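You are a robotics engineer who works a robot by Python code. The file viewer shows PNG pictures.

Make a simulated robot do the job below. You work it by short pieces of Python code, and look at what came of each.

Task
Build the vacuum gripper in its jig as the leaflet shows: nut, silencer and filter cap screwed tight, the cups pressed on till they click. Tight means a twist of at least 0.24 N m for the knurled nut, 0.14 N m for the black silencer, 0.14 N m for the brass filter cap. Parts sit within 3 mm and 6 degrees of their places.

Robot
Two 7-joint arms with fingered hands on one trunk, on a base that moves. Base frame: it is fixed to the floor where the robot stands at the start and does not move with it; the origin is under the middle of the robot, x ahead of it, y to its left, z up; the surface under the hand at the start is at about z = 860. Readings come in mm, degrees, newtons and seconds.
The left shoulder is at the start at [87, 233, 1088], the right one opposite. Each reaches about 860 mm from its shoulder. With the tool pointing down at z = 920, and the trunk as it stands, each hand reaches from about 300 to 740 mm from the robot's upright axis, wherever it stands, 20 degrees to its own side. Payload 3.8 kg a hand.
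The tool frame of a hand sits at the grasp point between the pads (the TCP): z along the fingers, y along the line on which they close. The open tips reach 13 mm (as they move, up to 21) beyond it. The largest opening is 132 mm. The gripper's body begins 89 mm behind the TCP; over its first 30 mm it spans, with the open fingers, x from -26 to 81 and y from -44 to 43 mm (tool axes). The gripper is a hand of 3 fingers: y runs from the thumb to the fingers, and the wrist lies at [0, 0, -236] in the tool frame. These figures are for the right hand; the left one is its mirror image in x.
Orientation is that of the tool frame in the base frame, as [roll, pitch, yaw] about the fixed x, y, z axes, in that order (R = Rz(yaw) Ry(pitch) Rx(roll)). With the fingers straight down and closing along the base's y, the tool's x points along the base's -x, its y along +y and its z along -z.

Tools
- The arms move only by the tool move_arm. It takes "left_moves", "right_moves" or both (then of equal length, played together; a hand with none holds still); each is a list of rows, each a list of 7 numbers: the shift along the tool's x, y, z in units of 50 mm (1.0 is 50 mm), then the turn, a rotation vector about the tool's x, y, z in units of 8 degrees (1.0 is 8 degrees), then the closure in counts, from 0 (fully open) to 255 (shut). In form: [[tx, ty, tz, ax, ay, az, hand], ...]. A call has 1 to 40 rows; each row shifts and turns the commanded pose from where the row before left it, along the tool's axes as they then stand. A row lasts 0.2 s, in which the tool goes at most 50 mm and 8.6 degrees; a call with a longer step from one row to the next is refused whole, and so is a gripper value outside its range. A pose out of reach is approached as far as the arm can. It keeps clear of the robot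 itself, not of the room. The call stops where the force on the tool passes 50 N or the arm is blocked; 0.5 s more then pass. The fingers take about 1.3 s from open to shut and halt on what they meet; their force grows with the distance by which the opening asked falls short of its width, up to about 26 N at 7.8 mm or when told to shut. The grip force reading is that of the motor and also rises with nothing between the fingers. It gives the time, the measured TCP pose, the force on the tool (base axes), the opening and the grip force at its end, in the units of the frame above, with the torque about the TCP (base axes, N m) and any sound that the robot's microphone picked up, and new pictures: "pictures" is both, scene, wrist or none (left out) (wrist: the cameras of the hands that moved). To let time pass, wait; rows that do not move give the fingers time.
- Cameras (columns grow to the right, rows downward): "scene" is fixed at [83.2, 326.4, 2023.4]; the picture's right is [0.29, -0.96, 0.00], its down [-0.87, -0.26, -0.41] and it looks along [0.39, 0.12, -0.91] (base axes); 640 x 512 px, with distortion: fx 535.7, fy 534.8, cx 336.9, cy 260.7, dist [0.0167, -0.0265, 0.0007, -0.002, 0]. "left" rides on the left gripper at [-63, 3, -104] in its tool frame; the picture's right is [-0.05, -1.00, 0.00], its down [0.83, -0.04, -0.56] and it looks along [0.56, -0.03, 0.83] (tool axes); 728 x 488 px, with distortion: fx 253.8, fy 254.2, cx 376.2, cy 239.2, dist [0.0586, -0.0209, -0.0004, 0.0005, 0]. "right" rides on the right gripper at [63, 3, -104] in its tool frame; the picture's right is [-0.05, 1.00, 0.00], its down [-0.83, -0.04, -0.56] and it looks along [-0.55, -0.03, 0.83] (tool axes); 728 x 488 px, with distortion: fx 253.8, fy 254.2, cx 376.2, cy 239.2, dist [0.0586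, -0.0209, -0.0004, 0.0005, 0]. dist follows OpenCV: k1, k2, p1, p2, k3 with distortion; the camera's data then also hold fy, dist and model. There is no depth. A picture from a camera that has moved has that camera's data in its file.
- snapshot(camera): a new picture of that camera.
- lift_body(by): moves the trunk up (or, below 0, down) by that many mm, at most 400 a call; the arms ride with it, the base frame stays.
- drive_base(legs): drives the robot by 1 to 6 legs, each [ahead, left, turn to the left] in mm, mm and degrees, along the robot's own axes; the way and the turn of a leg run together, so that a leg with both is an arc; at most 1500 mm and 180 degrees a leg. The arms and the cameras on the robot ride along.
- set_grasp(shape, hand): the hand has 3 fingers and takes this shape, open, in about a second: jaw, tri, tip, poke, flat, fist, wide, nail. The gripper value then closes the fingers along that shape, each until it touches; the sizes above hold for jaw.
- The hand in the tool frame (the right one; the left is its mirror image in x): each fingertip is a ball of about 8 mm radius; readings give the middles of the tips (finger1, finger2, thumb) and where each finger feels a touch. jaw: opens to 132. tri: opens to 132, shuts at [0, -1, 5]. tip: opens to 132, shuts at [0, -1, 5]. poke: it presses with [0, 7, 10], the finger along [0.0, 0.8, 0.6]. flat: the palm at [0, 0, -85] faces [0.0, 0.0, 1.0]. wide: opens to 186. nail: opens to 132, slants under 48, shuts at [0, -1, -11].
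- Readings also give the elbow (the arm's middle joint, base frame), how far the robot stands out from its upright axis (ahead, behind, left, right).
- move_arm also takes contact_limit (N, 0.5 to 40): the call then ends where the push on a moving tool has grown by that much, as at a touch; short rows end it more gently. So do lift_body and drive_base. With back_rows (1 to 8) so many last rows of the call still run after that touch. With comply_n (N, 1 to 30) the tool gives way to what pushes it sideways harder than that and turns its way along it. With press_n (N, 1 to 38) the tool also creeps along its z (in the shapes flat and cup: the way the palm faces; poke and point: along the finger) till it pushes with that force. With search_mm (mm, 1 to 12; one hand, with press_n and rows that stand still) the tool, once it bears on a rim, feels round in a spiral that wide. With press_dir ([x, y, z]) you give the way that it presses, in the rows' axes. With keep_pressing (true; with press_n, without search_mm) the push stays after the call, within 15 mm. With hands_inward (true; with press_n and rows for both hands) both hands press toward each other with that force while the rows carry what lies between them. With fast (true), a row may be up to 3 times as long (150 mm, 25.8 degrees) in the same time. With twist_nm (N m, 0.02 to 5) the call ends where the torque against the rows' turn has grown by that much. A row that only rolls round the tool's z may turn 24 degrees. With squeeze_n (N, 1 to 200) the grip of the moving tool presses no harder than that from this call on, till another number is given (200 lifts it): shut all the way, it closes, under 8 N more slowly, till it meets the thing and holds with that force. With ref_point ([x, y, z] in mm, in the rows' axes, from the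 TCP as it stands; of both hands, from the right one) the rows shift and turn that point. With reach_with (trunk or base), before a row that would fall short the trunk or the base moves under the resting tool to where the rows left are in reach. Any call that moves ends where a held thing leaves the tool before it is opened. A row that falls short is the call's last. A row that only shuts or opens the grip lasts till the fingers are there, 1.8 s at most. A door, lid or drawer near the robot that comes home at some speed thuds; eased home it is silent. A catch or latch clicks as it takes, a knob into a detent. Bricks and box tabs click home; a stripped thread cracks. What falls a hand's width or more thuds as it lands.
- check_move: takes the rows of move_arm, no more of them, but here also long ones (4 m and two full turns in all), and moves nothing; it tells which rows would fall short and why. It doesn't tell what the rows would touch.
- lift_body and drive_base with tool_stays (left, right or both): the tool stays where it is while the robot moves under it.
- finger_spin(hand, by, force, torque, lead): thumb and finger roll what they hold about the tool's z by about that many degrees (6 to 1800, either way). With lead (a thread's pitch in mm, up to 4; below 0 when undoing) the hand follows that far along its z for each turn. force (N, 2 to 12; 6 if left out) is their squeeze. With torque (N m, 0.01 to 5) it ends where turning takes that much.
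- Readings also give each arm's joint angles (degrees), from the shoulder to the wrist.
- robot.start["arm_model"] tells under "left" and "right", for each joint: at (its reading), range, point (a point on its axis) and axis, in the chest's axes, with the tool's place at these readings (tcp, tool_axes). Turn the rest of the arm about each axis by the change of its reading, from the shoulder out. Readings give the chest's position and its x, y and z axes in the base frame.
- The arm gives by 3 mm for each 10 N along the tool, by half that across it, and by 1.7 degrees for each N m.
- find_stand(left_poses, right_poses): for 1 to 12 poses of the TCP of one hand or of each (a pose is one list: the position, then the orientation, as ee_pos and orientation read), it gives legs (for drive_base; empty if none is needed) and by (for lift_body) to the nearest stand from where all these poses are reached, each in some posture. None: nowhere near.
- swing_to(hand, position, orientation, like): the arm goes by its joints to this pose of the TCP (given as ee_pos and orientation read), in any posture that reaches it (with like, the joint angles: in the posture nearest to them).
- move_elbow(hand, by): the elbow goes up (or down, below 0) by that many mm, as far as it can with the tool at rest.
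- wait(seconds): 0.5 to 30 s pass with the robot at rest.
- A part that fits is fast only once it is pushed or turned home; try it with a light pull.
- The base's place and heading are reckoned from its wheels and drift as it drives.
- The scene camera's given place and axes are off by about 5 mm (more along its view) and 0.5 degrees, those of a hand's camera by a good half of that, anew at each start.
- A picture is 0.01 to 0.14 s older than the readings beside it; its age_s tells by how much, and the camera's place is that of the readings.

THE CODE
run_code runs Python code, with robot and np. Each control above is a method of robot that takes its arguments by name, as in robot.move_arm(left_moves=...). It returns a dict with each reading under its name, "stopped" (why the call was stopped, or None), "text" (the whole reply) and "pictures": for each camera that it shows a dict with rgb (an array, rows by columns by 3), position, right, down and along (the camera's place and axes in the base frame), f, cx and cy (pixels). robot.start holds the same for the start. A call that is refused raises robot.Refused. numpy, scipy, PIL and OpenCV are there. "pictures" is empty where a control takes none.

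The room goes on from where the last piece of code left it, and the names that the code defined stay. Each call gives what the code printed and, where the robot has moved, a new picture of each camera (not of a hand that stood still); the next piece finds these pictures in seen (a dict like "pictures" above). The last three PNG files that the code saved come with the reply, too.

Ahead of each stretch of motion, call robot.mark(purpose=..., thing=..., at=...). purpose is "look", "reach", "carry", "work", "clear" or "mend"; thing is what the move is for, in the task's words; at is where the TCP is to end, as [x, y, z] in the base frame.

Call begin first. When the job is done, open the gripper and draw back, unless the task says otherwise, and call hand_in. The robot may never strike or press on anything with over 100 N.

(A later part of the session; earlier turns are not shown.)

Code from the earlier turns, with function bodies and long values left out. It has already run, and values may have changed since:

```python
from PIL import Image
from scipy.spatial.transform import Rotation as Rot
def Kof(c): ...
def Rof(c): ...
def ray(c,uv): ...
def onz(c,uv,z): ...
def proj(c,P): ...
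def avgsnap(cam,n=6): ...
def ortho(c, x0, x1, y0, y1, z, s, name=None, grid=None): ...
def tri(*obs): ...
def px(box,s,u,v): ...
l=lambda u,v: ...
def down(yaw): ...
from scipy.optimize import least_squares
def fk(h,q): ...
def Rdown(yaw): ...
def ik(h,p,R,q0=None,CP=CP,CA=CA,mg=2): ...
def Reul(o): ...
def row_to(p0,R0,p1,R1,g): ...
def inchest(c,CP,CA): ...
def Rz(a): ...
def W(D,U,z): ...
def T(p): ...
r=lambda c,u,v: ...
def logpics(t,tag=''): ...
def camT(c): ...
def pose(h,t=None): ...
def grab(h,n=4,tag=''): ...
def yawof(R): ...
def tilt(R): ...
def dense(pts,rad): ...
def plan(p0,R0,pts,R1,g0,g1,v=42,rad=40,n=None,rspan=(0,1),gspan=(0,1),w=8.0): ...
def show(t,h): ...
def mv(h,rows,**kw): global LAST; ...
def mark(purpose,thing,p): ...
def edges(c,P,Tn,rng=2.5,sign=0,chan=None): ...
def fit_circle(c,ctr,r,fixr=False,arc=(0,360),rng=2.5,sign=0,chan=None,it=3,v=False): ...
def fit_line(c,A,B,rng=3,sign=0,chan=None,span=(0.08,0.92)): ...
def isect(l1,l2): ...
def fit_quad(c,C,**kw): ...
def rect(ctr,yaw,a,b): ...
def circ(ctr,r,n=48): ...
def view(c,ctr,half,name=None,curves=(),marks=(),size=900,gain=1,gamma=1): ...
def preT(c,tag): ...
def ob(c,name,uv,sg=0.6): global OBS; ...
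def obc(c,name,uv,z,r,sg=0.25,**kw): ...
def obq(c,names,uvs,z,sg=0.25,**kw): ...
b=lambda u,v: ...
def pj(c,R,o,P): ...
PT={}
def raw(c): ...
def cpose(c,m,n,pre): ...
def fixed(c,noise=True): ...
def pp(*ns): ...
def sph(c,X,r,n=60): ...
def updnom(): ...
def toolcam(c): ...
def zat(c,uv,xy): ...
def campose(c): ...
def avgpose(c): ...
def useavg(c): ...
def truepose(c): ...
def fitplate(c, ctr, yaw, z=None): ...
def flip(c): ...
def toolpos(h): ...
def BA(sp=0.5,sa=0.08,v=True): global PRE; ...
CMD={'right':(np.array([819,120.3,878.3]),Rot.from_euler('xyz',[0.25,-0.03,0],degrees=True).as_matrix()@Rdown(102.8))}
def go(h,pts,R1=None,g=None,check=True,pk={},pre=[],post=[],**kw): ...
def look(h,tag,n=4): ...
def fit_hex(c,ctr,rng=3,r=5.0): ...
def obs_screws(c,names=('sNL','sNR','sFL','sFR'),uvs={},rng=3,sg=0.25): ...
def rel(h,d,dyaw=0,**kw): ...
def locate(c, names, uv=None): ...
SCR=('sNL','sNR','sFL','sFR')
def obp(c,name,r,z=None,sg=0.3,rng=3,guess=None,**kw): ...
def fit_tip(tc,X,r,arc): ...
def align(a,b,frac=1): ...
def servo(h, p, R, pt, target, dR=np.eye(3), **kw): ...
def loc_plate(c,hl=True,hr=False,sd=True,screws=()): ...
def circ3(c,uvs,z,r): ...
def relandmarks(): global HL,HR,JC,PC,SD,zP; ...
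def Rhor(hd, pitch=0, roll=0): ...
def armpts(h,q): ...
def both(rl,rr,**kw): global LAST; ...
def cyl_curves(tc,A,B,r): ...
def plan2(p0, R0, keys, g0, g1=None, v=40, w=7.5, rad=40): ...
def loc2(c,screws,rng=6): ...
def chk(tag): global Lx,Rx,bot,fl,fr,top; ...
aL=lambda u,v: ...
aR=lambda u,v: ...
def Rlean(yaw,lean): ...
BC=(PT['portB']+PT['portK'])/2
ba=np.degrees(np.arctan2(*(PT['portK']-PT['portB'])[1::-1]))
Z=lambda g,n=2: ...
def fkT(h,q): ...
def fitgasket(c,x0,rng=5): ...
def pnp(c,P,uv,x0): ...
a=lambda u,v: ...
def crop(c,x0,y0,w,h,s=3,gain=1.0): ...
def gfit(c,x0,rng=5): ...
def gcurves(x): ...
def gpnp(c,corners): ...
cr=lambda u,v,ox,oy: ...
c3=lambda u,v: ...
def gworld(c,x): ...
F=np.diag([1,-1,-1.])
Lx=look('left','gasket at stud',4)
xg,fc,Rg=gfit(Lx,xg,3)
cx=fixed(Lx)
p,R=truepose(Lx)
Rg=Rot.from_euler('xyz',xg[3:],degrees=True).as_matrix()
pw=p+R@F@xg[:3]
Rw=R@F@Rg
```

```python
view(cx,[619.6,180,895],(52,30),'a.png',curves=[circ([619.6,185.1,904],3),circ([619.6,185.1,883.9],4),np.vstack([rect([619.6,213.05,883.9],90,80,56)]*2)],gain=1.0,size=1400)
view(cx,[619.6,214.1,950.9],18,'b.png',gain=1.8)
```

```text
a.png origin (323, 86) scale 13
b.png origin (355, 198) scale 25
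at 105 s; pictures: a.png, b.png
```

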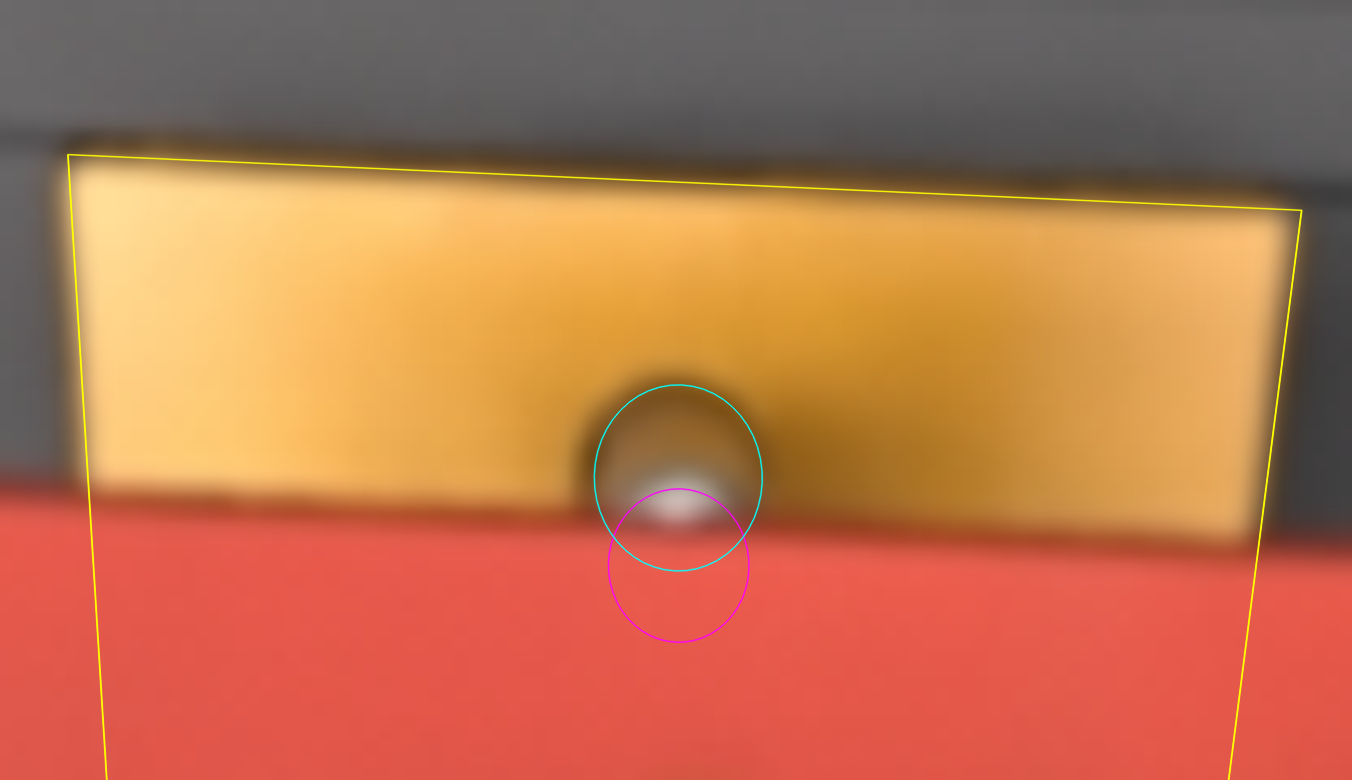

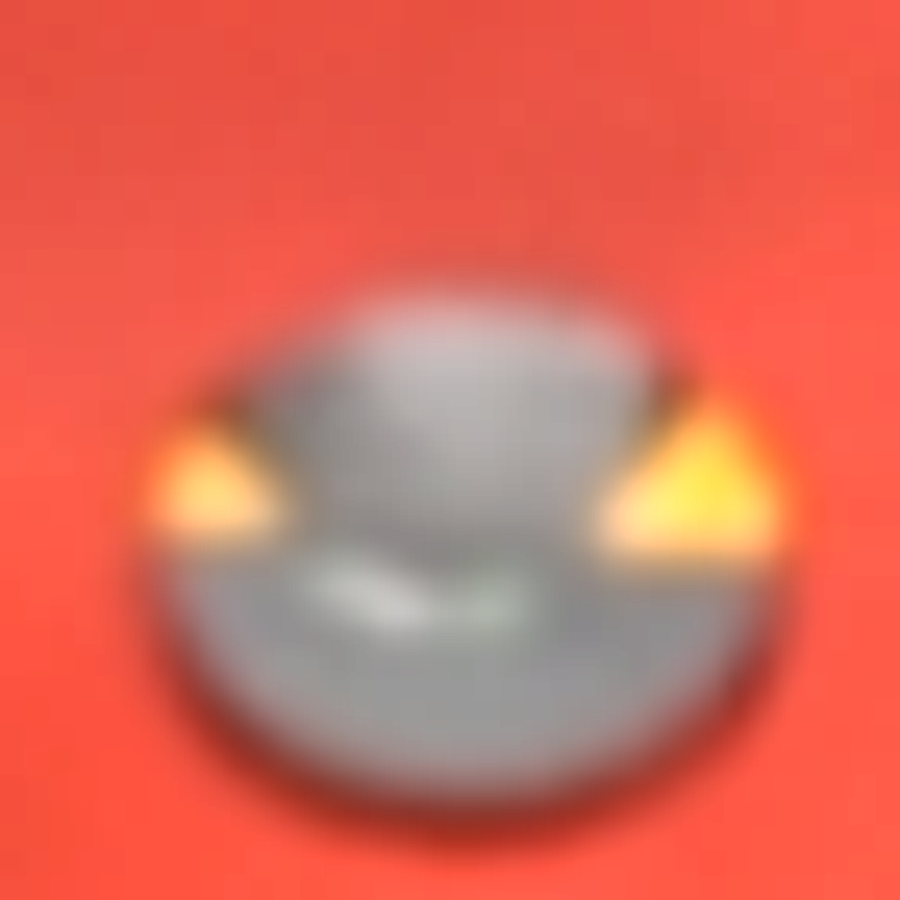

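```python
p,R=CMD['left']; q=p+[0.5,-1.5,0]
t=go('left',[q+[0,0,-0.5],q+[0,0,-8]],Rz(0.3)@R,pk=dict(v=2,rad=0.5),contact_limit=2.0)
if not t['stopped']:
    t=go('left',[[q[0],q[1],912.5]],pk=dict(v=6),contact_limit=2.5)
Lx=look('left','gasket over pins',4)
xg,fc,Rg=gfit(Lx,xg,3)
obs_screws(Lx,names=('sNR','sFR'),rng=4); locate(Lx,SCR)
cx=fixed(Lx); p,R=truepose(Lx); Rg=Rot.from_euler('xyz',xg[3:],degrees=True).as_matrix(); pw=p+R@F@xg[:3]; Rw=R@F@Rg
print('gasket',pw,np.degrees(np.arctan2(Rw[1,0],Rw[0,0])),Rw[:,2])
view(cx,pw,(90,120),'a.png',curves=[circ([619.9,185.1,904],3),circ([619.9,241.1,904],3),np.vstack([rect([619.9,213.1,883.9],90,80,56)]*2)],gain=1.2,size=1200);
```

```text
left p [620.19 213.43 950.1 ] yaw 89.8 tilt [-0.2 -0.1] F [ 0.2  -0.53  0.5 ] M [ 0.01 -0.04  0.  ] w 47.6 gf 5.7 stop: None
   > left_touch: [[-11.6, 25.7, 4.4], [11.2, 25.0, 5.3], [0.3, -25.4, 4.2]]
   > left joints allow a turn about the tool's z of: [240.0, -140.0]
   tips [[-12.5, 31.2, 5.2], [12.3, 30.9, 5.0], [0.5, -32.1, 4.5]] q [110.0, 40.7, -90.7, 98.0, 102.2, -75.2, 67.8]
left p [620.13 212.8  911.  ] yaw 89.8 tilt [-0.2 -0.1] F [-0.12  0.71  0.  ] M [-0.   -0.01 -0.02] w 47.6 gf 4.9 stop: None
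   > left_touch: [[-12.2, 24.5, 4.9], [10.6, 25.4, 4.8], [0.4, -25.6, 4.4]]
   > left joints allow a turn about the tool's z of: [240.0, -140.0]
   tips [[-12.5, 31.2, 5.2], [12.3, 30.9, 5.0], [0.5, -32.1, 4.5]] q [107.6, 38.9, -93.6, 97.7, 99.2, -71.5, 68.7]
look gasket over pins [619.49 212.94 910.9 ] 89.90 [-0.2  -0.07] vs cmd [-0.31 -0.36 -1.6 ] [-0.07  0.2  -0.2 ]
gasket over pins [ 0.35 -0.15 -2.94  0.35 -0.51  0.5 ] err 0.20 n 106 thumb edge (tool) [  0.1 -24.8   2.8] finger edge [ 0.6 25.2  3.1]
gasket over pins sNR [0.16 0.9  0.  ] r 4.77 rms 0.06
gasket over pins sFR [-0.74  1.15  0.  ] r 4.76 rms 0.05
n [ 0.29 -0.9   1.13 -0.04 -0.02 -0.08] res [ 0.4   0.67 -0.44 -0.67]
gasket [620.03 212.31 909.05] 90.31175966829848 [ 0.01 -0.01  1.  ]
a.png origin (283, 101) scale 5
at 109 s; pictures: scene, left, a.png
```

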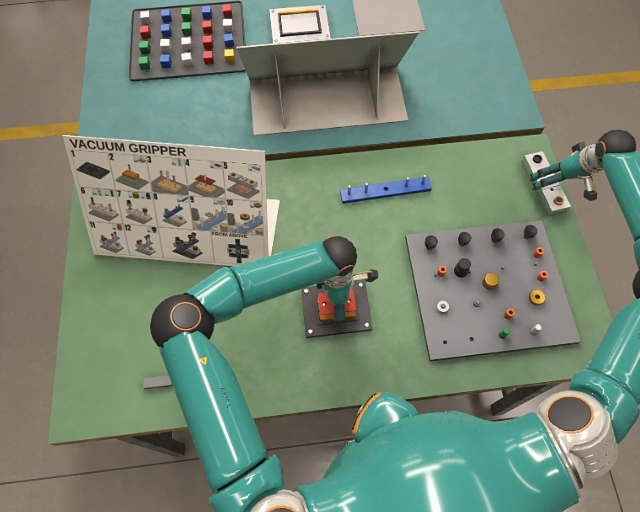

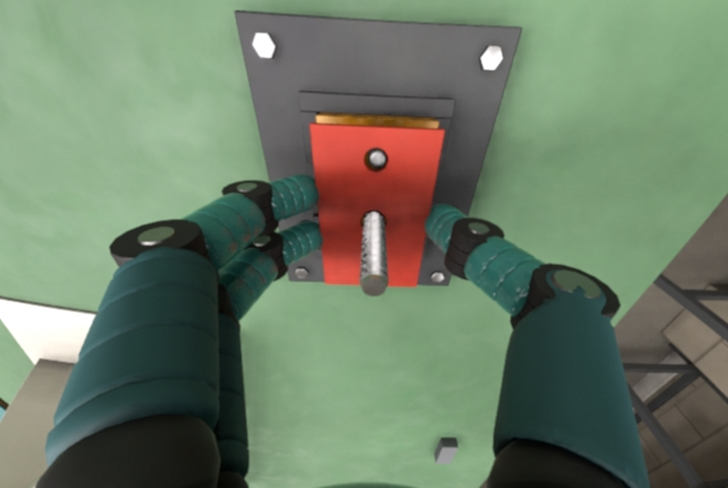

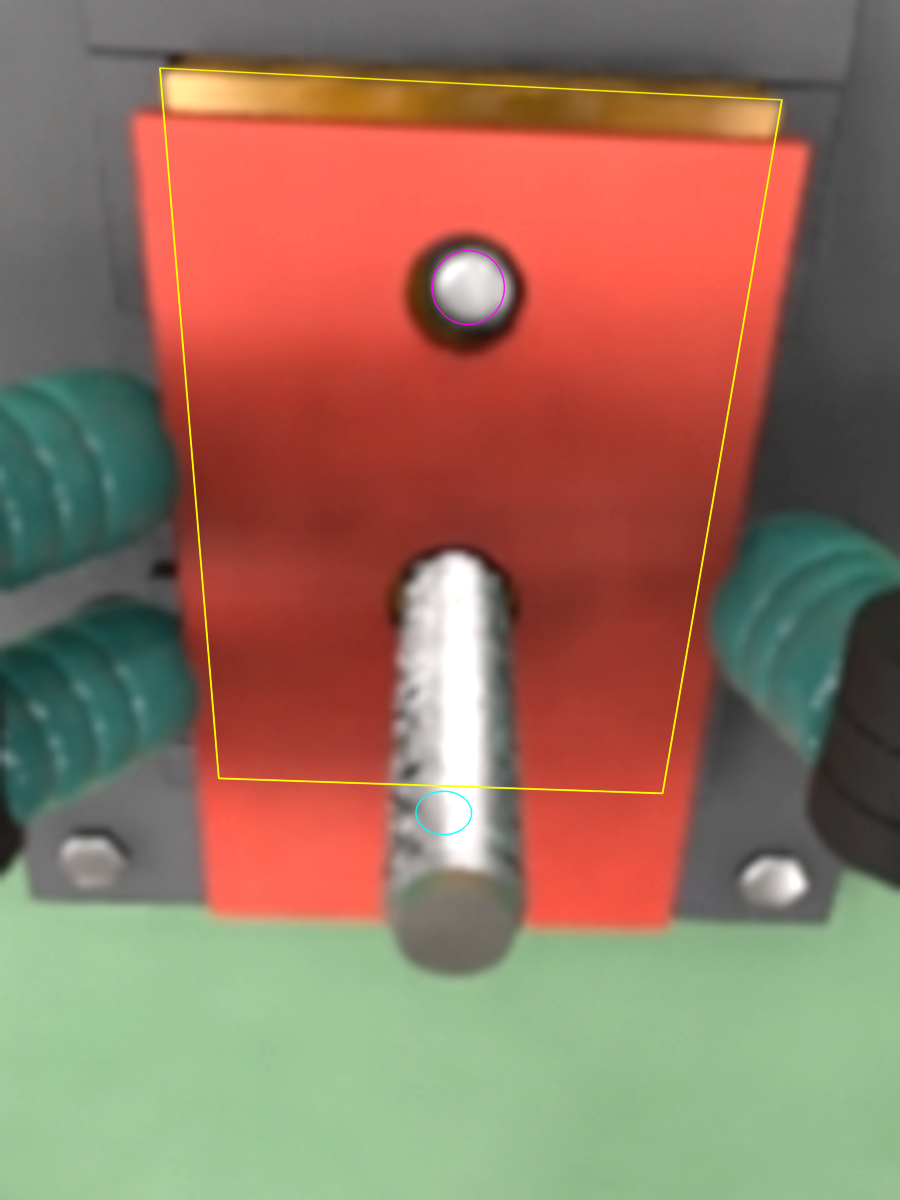

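```python
p,R=CMD['left']; q=p+[-0.2,0.5,0]
t=go('left',[q+[0,0,-1],[q[0],q[1],897.3]],Rz(-0.2)@R,pk=dict(v=2.5,rad=0.5),contact_limit=2.5)
Lx=look('left','gasket on pins',4)
xg,fc,Rg=gfit(Lx,xg,3)
Image.fromarray(crop(Lx,220,60,320,270,4,1.2)).save('a.png')
```

```text
left p [618.19 213.12 895.7 ] yaw 89.8 tilt [-0.2 -0.1] F [-0.04 -0.09 -0.5 ] M [-0.01 -0.03  0.03] w 47.8 gf 4.6 stop: None
   > left_touch: [[-11.5, 24.3, 4.8], [10.6, 26.0, 6.7], [-0.7, -24.8, 4.1]]
   > left joints allow a turn about the tool's z of: [240.0, -100.0]
   tips [[-12.5, 31.2, 5.2], [12.3, 30.9, 5.0], [0.5, -32.1, 4.5]] q [106.2, 38.3, -94.3, 97.5, 97.6, -70.4, 69.1]
look gasket on pins [618.58 212.28 895.79] 89.84 [-0.19 -0.08] vs cmd [-1.02 -1.52 -1.51] [-0.08  0.19 -0.06]
gasket on pins [ 0.27 -0.07 -3.14  0.18 -0.32  0.4 ] err 0.16 n 91 thumb edge (tool) [  0.1 -24.9   3.1] finger edge [ 0.4 25.1  3.2]
at 111 s; pictures: scene, left, a.png
```

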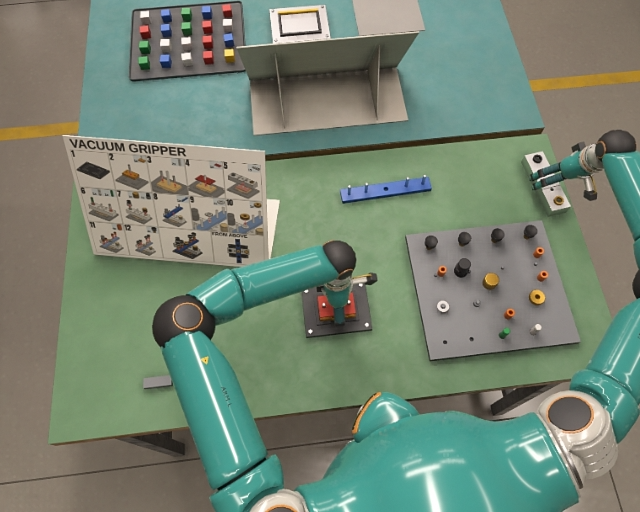

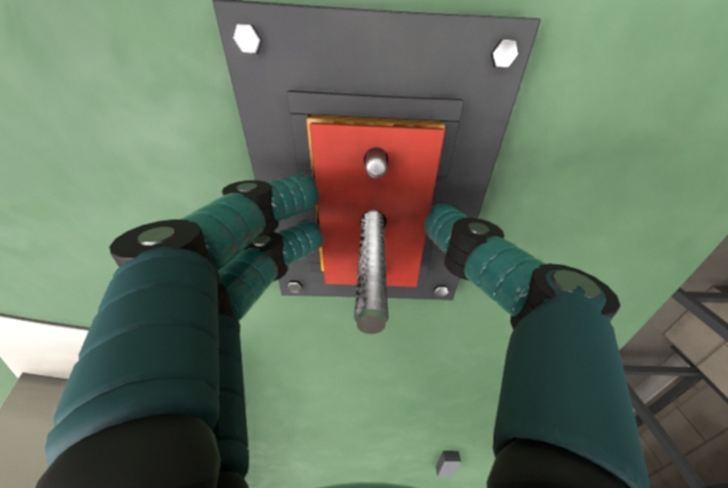

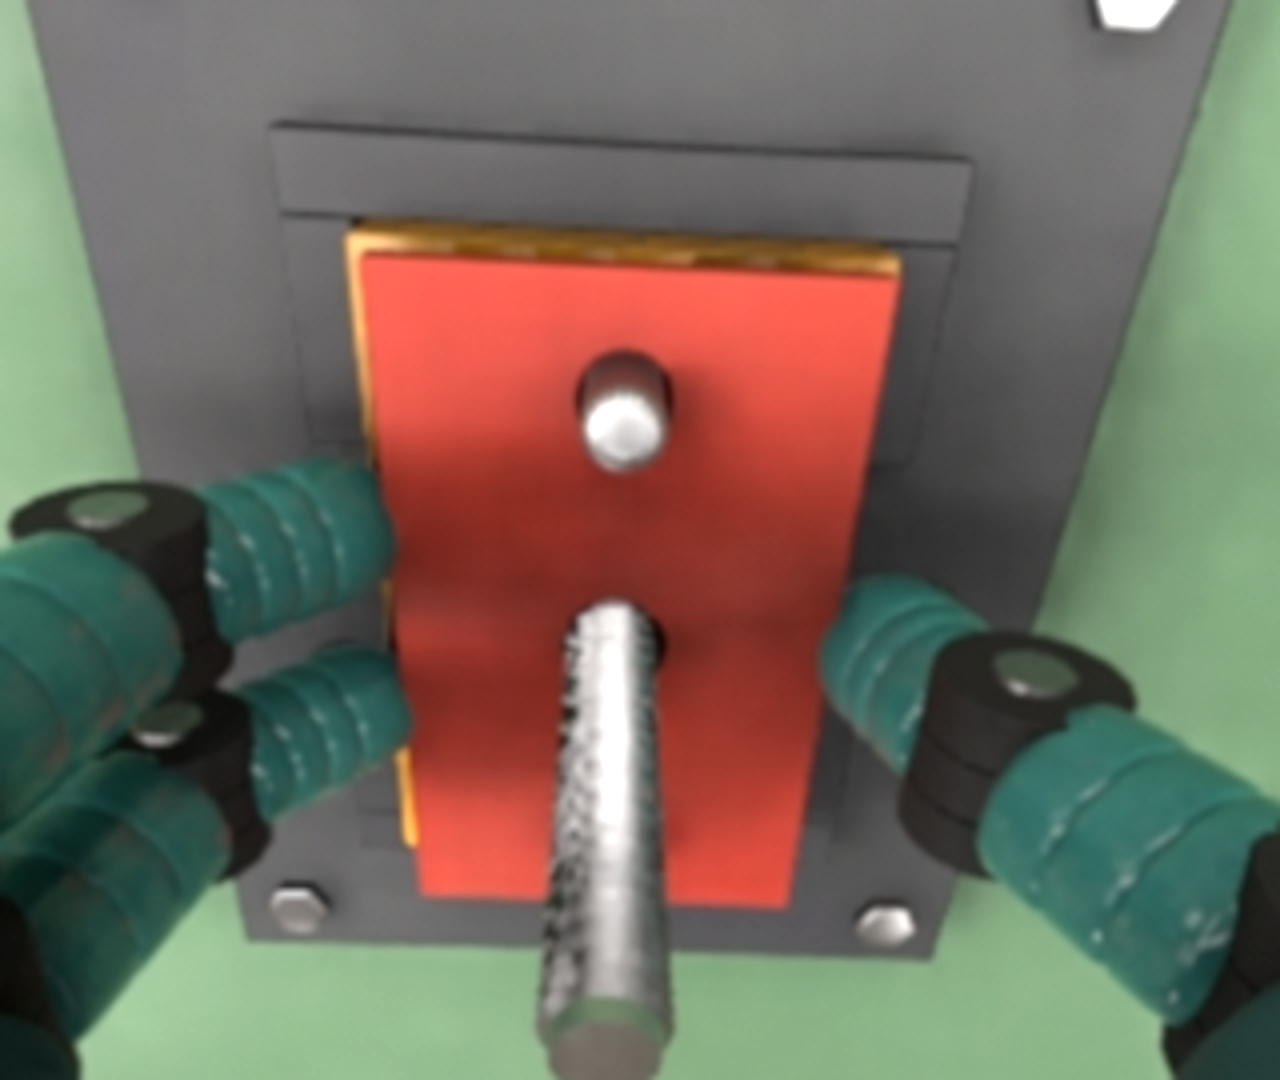

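```python
mark('clear','gasket',[619.5,213.5,985])
p,R=CMD['left']
t=go('left',[[p[0],p[1],985]],g=110,pre=[[0,0,0,0,0,0,150],[0,0,0,0,0,0,125]],pk=dict(v=25,gspan=(0,0.3)))
Lg=look('left','gasket laid',4)
obs_screws(Lg,rng=4); locate(Lg,SCR); cx=fixed(Lg)
x,e,n=fitgasket(cx,[619.8,213.1,886,0,0,90],4); print(x,e,n)
view(cx,[619.8,213.1,890],(70,90),'a.png',curves=[np.vstack([c_]*2) for c_ in gcurves(x)],size=1200,gain=1.2);
```

```text
left p [619.45 213.98 983.3 ] yaw 89.8 tilt [-0.2 -0.1] F [ 0.31 -0.03  0.2 ] M [-0.02  0.03  0.  ] w 74.3 gf 0.1 stop: None
   > left joints allow a turn about the tool's z of: [240.0, -140.0]
   tips [[-12.3, 44.8, 4.5], [12.0, 45.0, 5.3], [0.0, -46.6, 4.0]] q [113.4, 42.1, -89.4, 98.0, 105.8, -77.7, 67.0]
look gasket laid [618.51 213.52 983.51] 89.83 [-0.19 -0.11] vs cmd [-1.09 -0.28 -1.49] [-0.11  0.19 -0.07]
gasket laid sNL [-0.22  1.02  0.  ] r 5.06 rms 0.22
gasket laid sNR [-0.67  0.91  0.  ] r 4.84 rms 0.08
gasket laid sFL [-0.25  0.61  0.  ] r 4.81 rms 0.30
gasket laid sFR [-0.39  0.97  0.  ] r 4.90 rms 0.06
n [ 0.32 -0.8  -0.02 -0.02 -0.04  0.05] res [ 0.7  -0.09 -1.25  0.06  0.5   0.97  0.3  -0.97]
[620.13 210.14 901.4   -3.48  10.13  88.64] 0.28929449943968655 102
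a.png origin (303, 71) scale 7
at 114 s; pictures: scene, left, a.png
```

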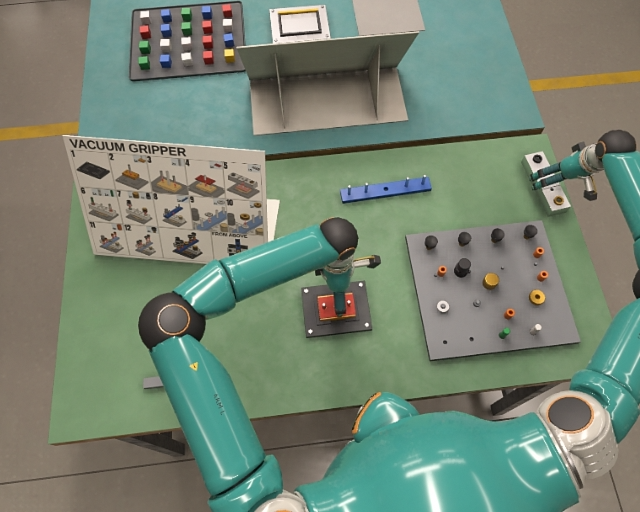

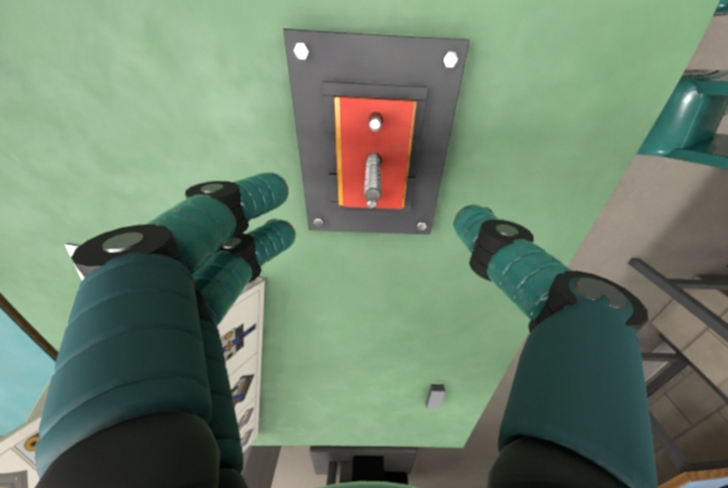

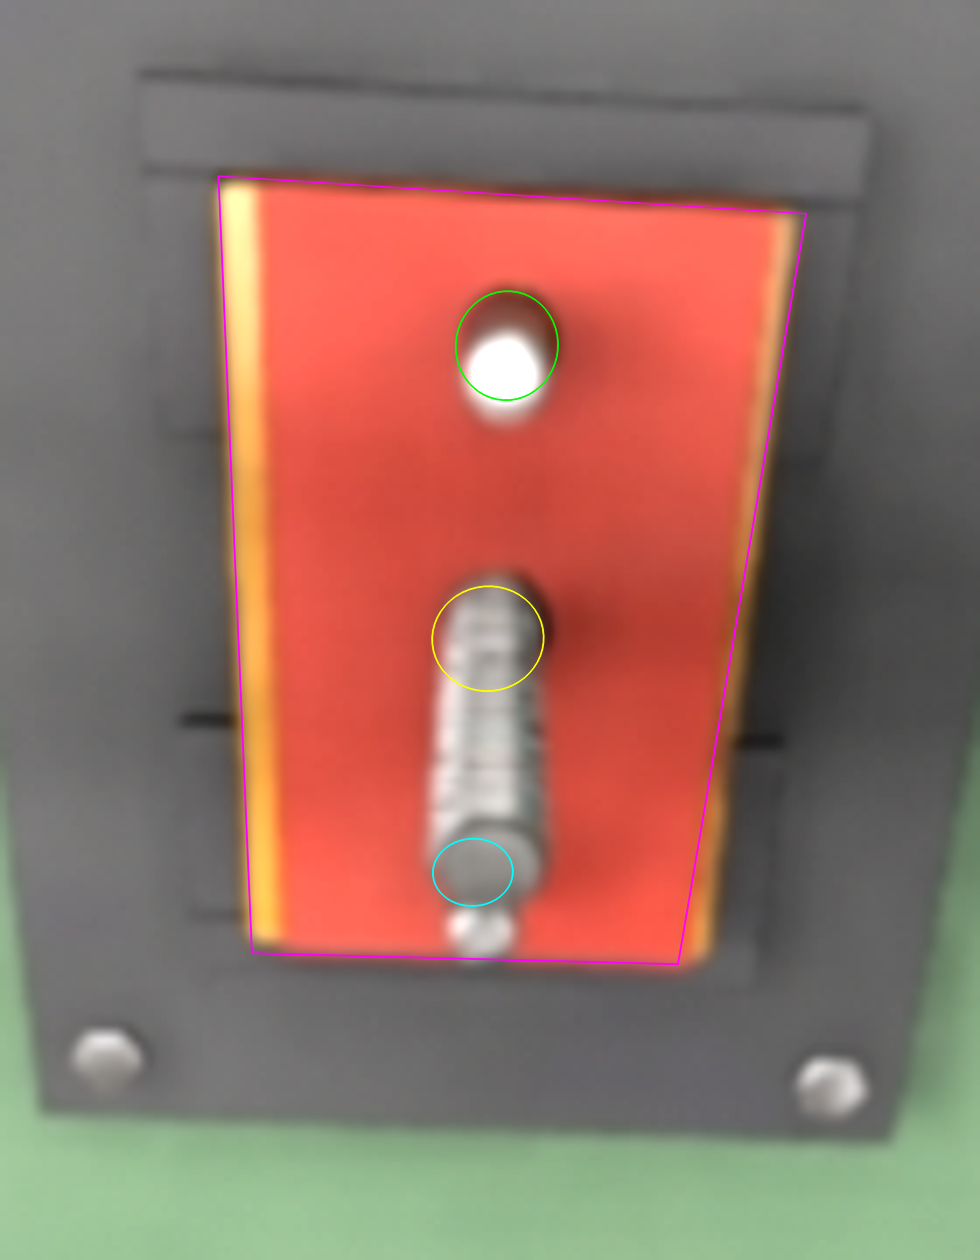

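```python
R30=look('right','over body',4); cb=fixed(R30)
Image.fromarray(R30['rgb']).resize((1456,976),Image.BICUBIC).save('a.png')
print(BC,ba,cb['position'])
```

```text
look over body [ 870.66 -353.29  930.79] 188.60 [19.67  3.07] vs cmd [ 0.86  1.5  -0.9 ] [0.13 0.1  0.18]
[ 888.4  -352.02  897.35] 8.467426445033395 [ 778.08 -365.44 1009.89]
at 114 s; pictures: a.png
```

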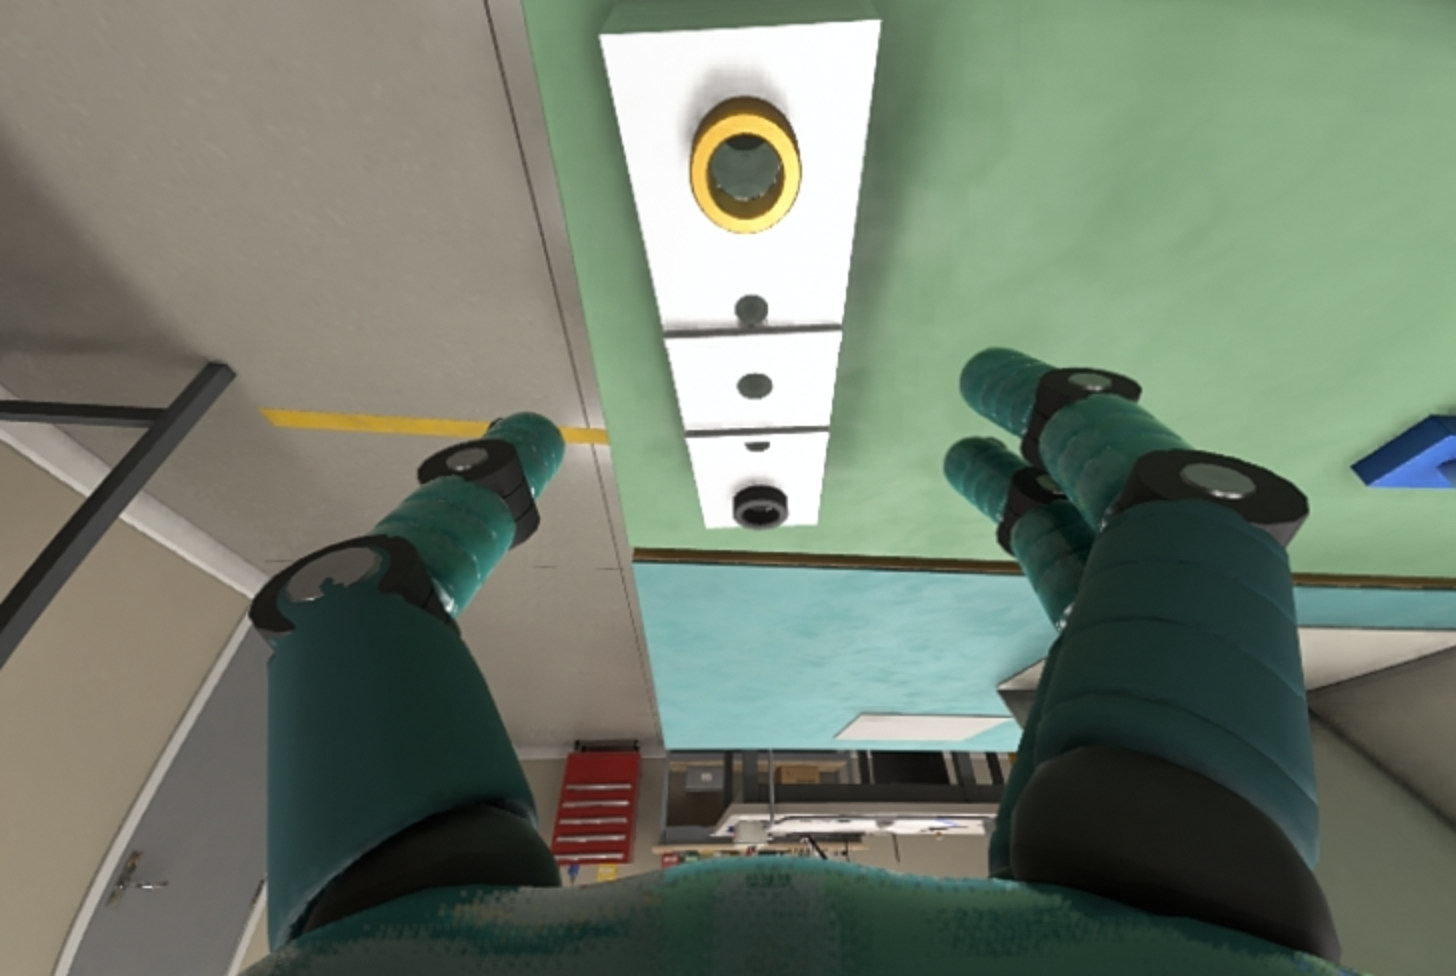

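```python
ortho(cb,790,990,-400,-300,890,5,'a.png',grid=20)
C0=onz(cb,[[300,17],[440,10],[409,262],[353,264]],890); print(C0)
Cq=fit_quad(cb,C0); print(Cq, [np.linalg.norm(Cq[i]-Cq[i-1]) for i in range(4)], Cq.mean(0))
for nm,uv,z,r in (('h1',[375.5,155],890,4.4),('hc',[377.5,193],890,5.5),('pBo',[373,86],898,11),('pBi',[373,87],898,7.5),('pKi',[381,256],898,7.5)):
    g=onz(cb,[uv],z).reshape(3); print(nm,fit_circle(cb,g,r,rng=2))
```

```text
[[ 808.66 -387.46  890.  ]
 [ 801.77 -338.13  890.  ]
 [ 970.65 -313.07  890.  ]
 [ 977.99 -363.37  890.  ]]
[[ 808.66 -387.77  890.  ]
 [ 801.55 -338.09  890.  ]
 [ 970.32 -313.9   890.  ]
 [ 977.42 -364.01  890.  ]] [np.float64(170.42905183263105), np.float64(50.183967180851404), np.float64(170.49312245288644), np.float64(50.61210638806218)] [ 889.49 -350.95  890.  ]
h1 (array([ 861.77, -354.92,  890.  ]), np.float64(4.546981801051879), np.float64(0.05583530950437118))
hc (array([ 889.46, -351.01,  890.  ]), np.float64(5.561910568245367), np.float64(0.10009271983409247))
pBo (array([ 825.73, -359.99,  898.  ]), np.float64(11.513881860996838), np.float64(0.10995216276534474))
pBi (array([ 825.99, -359.99,  898.  ]), np.float64(8.028356752792607), np.float64(0.0493117180886141))
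pKi (array([ 952.5 , -341.93,  898.  ]), np.float64(7.531495942560052), np.float64(0.25918350488711345))
at 114 s; pictures: a.png
```

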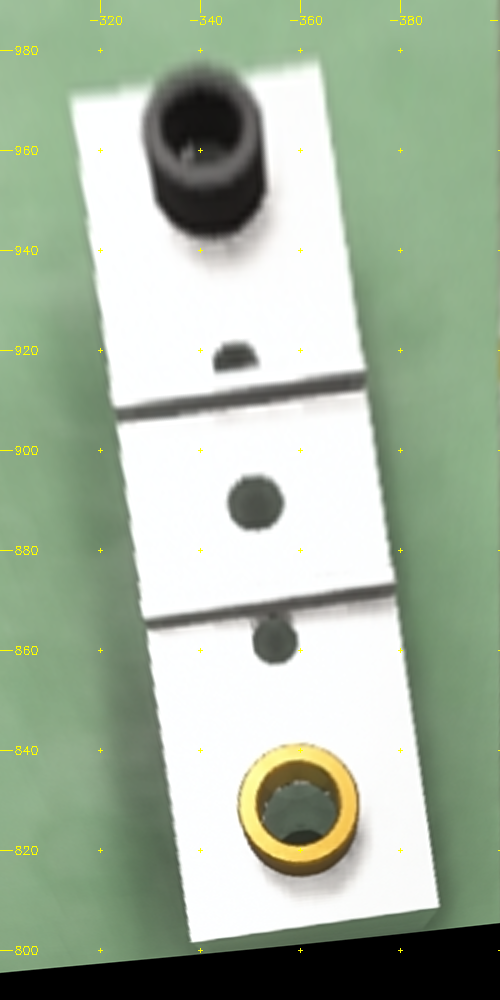

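```python
BC=np.array([889.5,-351.0,890.]); ba=8.1
RB=Rlean(180+ba,20)
pg=np.array([BC[0],BC[1],879.5])-4.7*RB[:,2]+1.5*RB[:,1]; print(pg)
rr=plan(*CMD['right'],[pg+[0,0,18],pg],RB,70,100,v=15,rad=15)
pl=np.array([540,490,1010.]); rl=plan(*CMD['left'],[CMD['left'][0]+[0,60,15],pl],Rdown(100),110,110,v=35)
print(len(rr),len(rl)); print(robot.check_move(right_moves=rr)['text']); print(robot.check_move(left_moves=rl)['text'])
```

```text
[ 887.7  -349.74  883.92]
6 10
every row is in reach
right fingertips at the last pose, as now bent (base frame): [[916.0, 87.0, 874.0], [935.0, 100.0, 882.0], [986.0, -2.0, 880.0]]
every row is in reach
left fingertips at the last pose, as now bent (base frame): [[337.0, 683.0, 1004.0], [323.0, 703.0, 1004.0], [254.0, 642.0, 1005.0]]
at 114 s; pictures: scene
```

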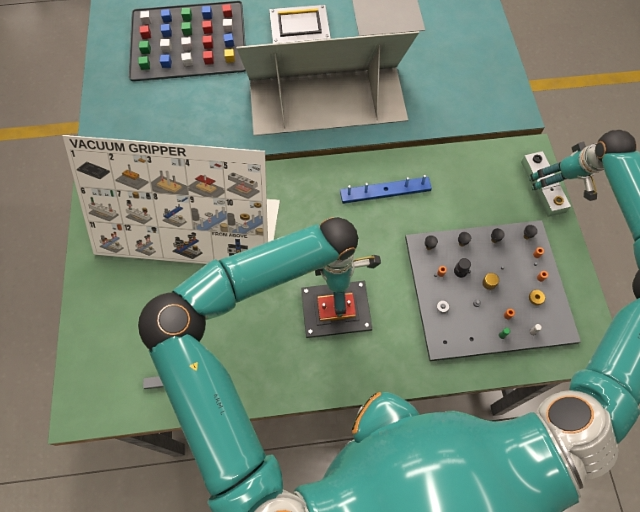

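```python
RJ=Rlean(270.1,20); pj=np.array([619.8,213.1,879.5+25.9])-4.7*RJ[:,2]
rows,poses=plan2(pg,RB,[(pg+[-10,0,90],RB),(np.array([720,-100,1010.]),Rlean(230,20)),(pj+[0,0,85],RJ),(pj,RJ)],100,v=45)
print(len(rows)); c=robot.check_move(right_moves=rr+rows)['text']; print(c)
if c.startswith('every row'):
    mark('reach','white body',pg)
    t=both(rl,rr); CMD['left']=(pl,Rdown(100)); CMD['right']=(pg,RB)
    R31=look('right','at body',4); cb=fixed(R31)
    view(cb,BC,(200,220),'a.png',curves=[np.vstack([rect(BC,ba,170,50)]*2),circ(BC,5.5)],size=1000)
```

```text
19
right hand would fall short: row 24, 25 (row 24: the arm would meet the other arm; short by 36.0 mm and 0.0 degrees; the last pose is in reach with the trunk moved by -200.0 mm; with reach_with the robot looks for a place from which the rows are in reach)
right fingertips at the last pose, as now bent (base frame): [[431.0, 414.0, 900.0], [421.0, 435.0, 907.0], [529.0, 471.0, 904.0]]
at 114 s; pictures: scene
```

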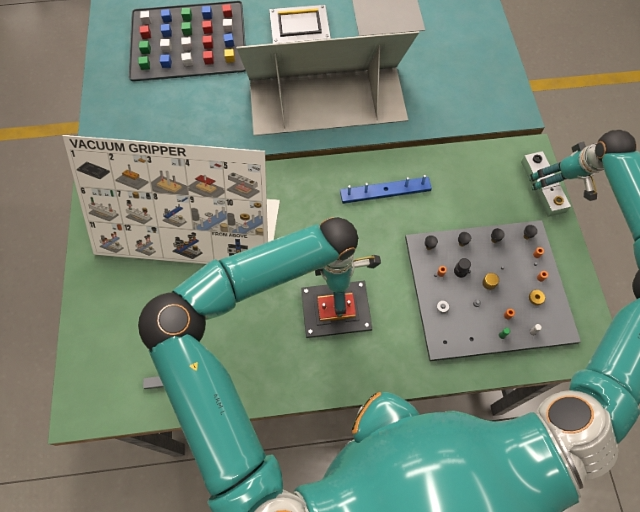

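```python
allr=rr+Z(100,4)+rows; alll=rl+Z(110,len(allr)-len(rl))
c=robot.check_move(right_moves=allr,left_moves=alll)['text']; print(c)
if c.startswith('every row'):
    mark('reach','white body',pg)
    t=both(rl,rr); CMD['left']=(pl,Rdown(100)); CMD['right']=(pg,RB)
    R31=look('right','at body',4); cb=fixed(R31)
    view(cb,BC,(200,220),'a.png',curves=[np.vstack([rect(BC,ba,170,50)]*2),circ(BC,5.5)],size=1000)
```

```text
every row is in reach
left fingertips at the last pose, as now bent (base frame): [[337.0, 683.0, 1004.0], [323.0, 703.0, 1004.0], [254.0, 642.0, 1005.0]]
right fingertips at the last pose, as now bent (base frame): [[431.0, 414.0, 900.0], [421.0, 435.0, 907.0], [529.0, 471.0, 904.0]]
left p [ 541.68  491.   1009.5 ] yaw 99.9 tilt [0.3  0.05] F [-0.07 -0.41  0.3 ] M [-0.01 -0.02 -0.01] w 74.3 gf 0.1 stop: None
   > left joints allow a turn about the tool's z of: [220.0, -120.0]
   > right joints allow a turn about the tool's z of: [270.0, -70.0]
   tips [[-12.3, 44.8, 4.5], [12.0, 45.0, 5.3], [0.0, -46.6, 4.0]] q [107.3, 89.0, -90.9, 115.8, 105.3, -81.1, 47.2]
right p [ 886.01 -348.96  883.1 ] yaw 188.6 tilt [19.64  3.12] F [-0.31 -0.19 -0.3 ] M [0.02 0.   0.03] w 79.6 gf 0.0 stop: None
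   > left joints allow a turn about the tool's z of: [220.0, -120.0]
   > right joints allow a turn about the tool's z of: [270.0, -70.0]
   tips [[11.7, 48.3, 4.6], [-12.5, 47.8, 5.1], [-0.2, -48.6, 5.0]] q [66.1, 68.1, -50.0, 43.9, 87.7, -65.9, -101.3]
look at body [ 886.97 -349.16  882.75] 188.59 [19.64  3.05] vs cmd [-0.73  0.58 -1.17] [0.12 0.12 0.54]
a.png origin (174, 18) scale 2
at 116 s; pictures: scene, right, left, a.png
```

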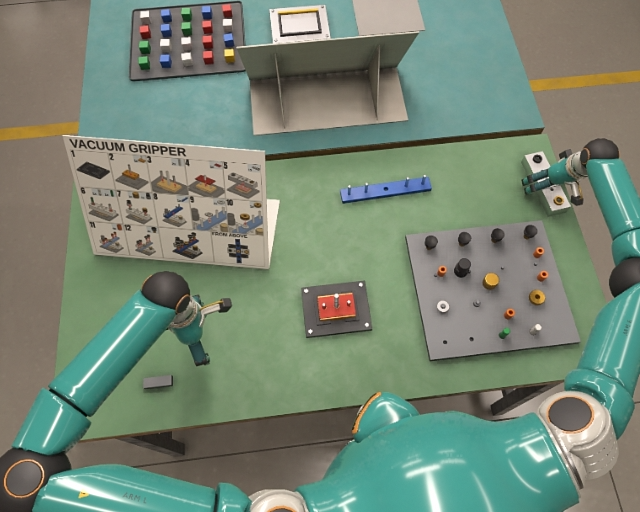

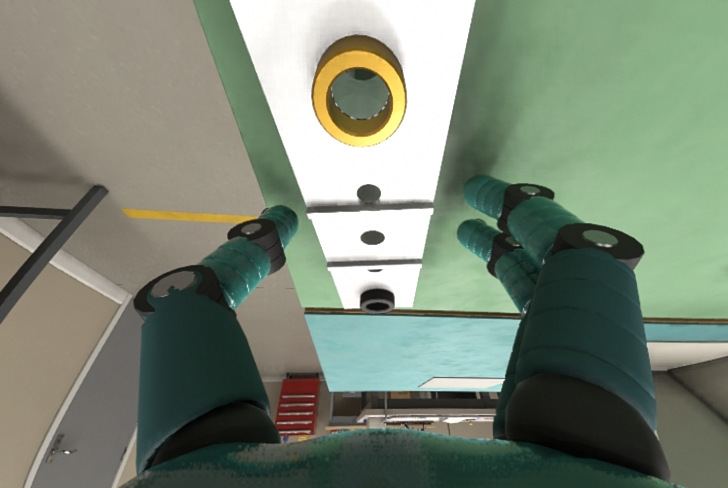

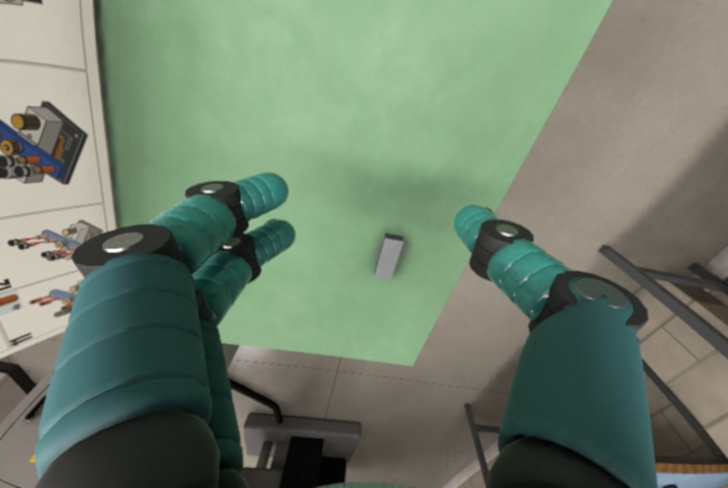

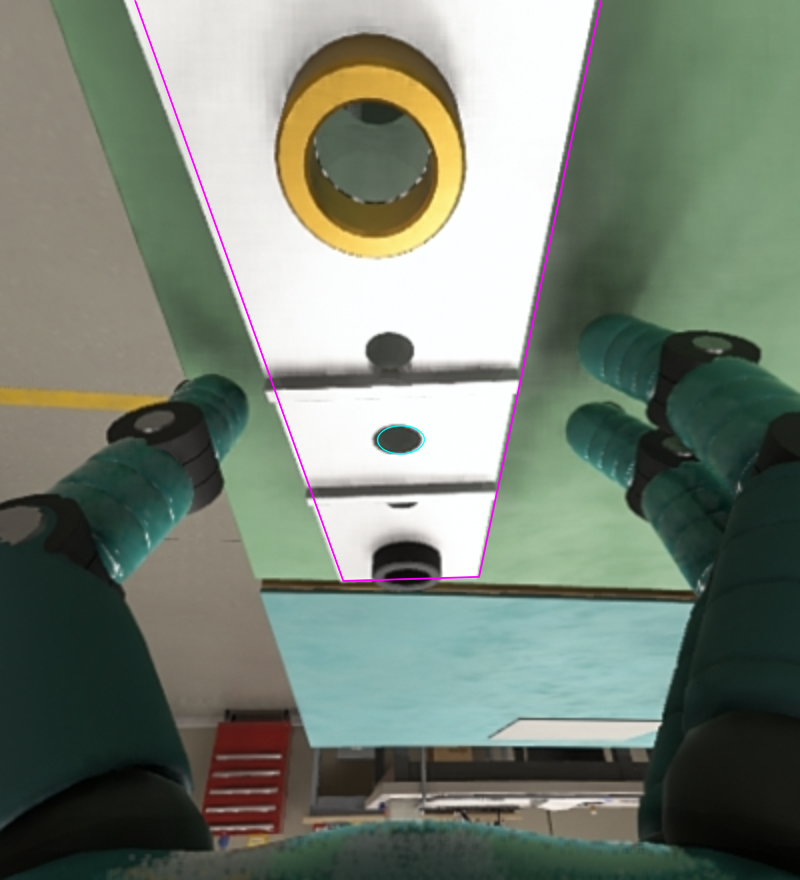

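```python
def fitmodel(c,x0,Ps,Ts,rng=4,chan=None,thr=4,it=4,prior=None):
    x=np.array(x0,float)
    for k in range(it):
        R=Rot.from_euler('xyz',x[3:],degrees=True).as_matrix()
        e,s_,n=edges(c,Ps@R.T+x[:3],Ts@R.T,rng if k==0 else 2,chan=chan); ok=s_>thr
        f=lambda y:np.r_[((proj(c,Ps[ok]@Rot.from_euler('xyz',y[3:],degrees=True).as_matrix().T+y[:3])-e[ok])*n[ok]).sum(1),(y-np.array(x0))/(np.array(prior) if prior is not None else 1e3)*.3]
        s=least_squares(f,x,loss='cauchy',f_scale=0.4); x=s.x
    return x,np.median(np.abs(s.fun[:-6])),ok.sum()
def mk(lines=(),circles=()):
    Ps=[];Ts=[]
    for A,B,n in lines:
        A=np.array(A,float);B=np.array(B,float)
        for u in np.linspace(0,1,n): Ps.append(A+u*(B-A)); Ts.append((B-A)/np.linalg.norm(B-A))
    for cc in circles:
        c0,r_,n=cc[:3]; arc=cc[3] if len(cc)>3 else (0,360)
        for a in np.radians(np.linspace(*arc,n,endpoint=False)): Ps.append(np.array(c0)+r_*np.array([np.cos(a),np.sin(a),0])); Ts.append([-np.sin(a),np.cos(a),0])
    return np.array(Ps),np.array(Ts)
# body frame: x toward the black port, origin in the top face
BM=mk([((-80,s*25,0),(-28,s*25,0),25) for s in(1,-1)]+[((30,s*25,0),(82,s*25,0),12) for s in(1,-1)]+[((-12,s*25,0),(12,s*25,0),6) for s in(1,-1)]+[((85,s*14,0),(85,s*23,0),4) for s in(1,-1)],
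      [((0,0,0),5.55,20),((-28,0,0),4.55,16,(40,320)),((-64,0,8),8,24),((-64,0,8),11.5,16,(-80,80)),((64,0,8),8,10)])
def bcurves(x):
    R=Rot.from_euler('xyz',x[3:],degrees=True).as_matrix()
    cs=[np.vstack([rect([0,0,0],0,170,50)]*2),circ((0,0,0),5.55),circ((-28,0,0),4.55),circ((-64,0,8),8),circ((64,0,8),8)]
    dn=lambda P:np.vstack([P[i]+np.linspace(0,1,20)[:,None]*(P[i+1]-P[i]) for i in range(len(P)-1)])
    return [dn(np.array(c_))@R.T+x[:3] for c_ in cs]
print(fitmodel(fixed(R30),[*BC,0,0,ba],*BM)); print(fitmodel(fixed(R31),[*BC,0,0,ba],*BM))
t=mv('right',[[0,0,0,0,0,0,g] for g in (135,150,190,255)],squeeze_n=200)
mark('carry','white body',pj)
t=rel('right',[-3,0,25],pk=dict(v=7),post=Z(255,2))
R32=look('right','body lifted',4); cb=fixed(R32)
xb,e,n=fitmodel(cb,[BC[0]-3,BC[1],BC[2]+23,0,0,ba],*BM,rng=7); print(xb,e,n)
view(cb,xb[:3],(200,220),'a.png',curves=bcurves(xb),size=1000); print([l for l in t['text'].split('\n') if 'force' in l])
```

```text
(array([ 889.05, -351.02,  890.52,   -0.02,   -0.  ,    8.08]), np.float64(0.10317781678348402), np.int64(178))
(array([ 888.65, -352.01,  890.74,    0.01,    0.02,    8.07]), np.float64(0.10256627600382226), np.int64(176))
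right p [ 886.22 -349.72  882.6 ] yaw 188.6 tilt [19.64  3.12] F [ 0.33 -1.46 -0.4 ] M [ 0.04 -0.03  0.  ] w 45.6 gf 26.2 stop: None
   > right_touch: [[12.1, 25.4, 5.0], [-11.1, 23.9, 5.4], [-0.7, -26.1, 4.1]]
   > right joints allow a turn about the tool's z of: [270.0, -70.0]
   tips [[11.8, 30.4, 4.5], [-11.9, 28.9, 4.9], [-0.2, -31.6, 3.9]] q [66.1, 68.0, -50.0, 43.8, 87.7, -65.9, -101.4]
right p [ 885.39 -349.12  908.3 ] yaw 188.6 tilt [19.64  3.12] F [ 1.23  0.54 -7.3 ] M [ 0.01 -0.   -0.01] w 45.6 gf 26.4 stop: None
   > right_touch: [[12.2, 24.4, 4.6], [-11.0, 23.7, 5.5], [0.7, -23.9, 3.8]]
   > right joints allow a turn about the tool's z of: [270.0, -70.0]
   tips [[11.8, 30.4, 4.5], [-11.9, 30.1, 4.7], [-0.2, -31.6, 3.9]] q [67.4, 70.2, -49.3, 46.3, 87.4, -68.6, -100.0]
look body lifted [ 885.77 -349.18  908.43] 188.61 [19.63  3.07] vs cmd [ 1.07  0.56 -0.48] [0.13 0.13 0.56]
[ 885.05 -350.17  915.45    0.23   -1.36    8.11] 0.16631920880766335 103
a.png origin (177, 13) scale 2
['left_ft_force: [0.6, -0.4, 0.5]', 'left_mean force: [0.24, 0.12, 0.24]', 'left_grip_force: 0.0', 'right_ft_force: [0.9, 1.0, -7.3]', 'right_mean force: [0.16, 0.04, -6.43]', 'right_grip_force: 26.4']
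at 120 s; pictures: scene, right, a.png
```

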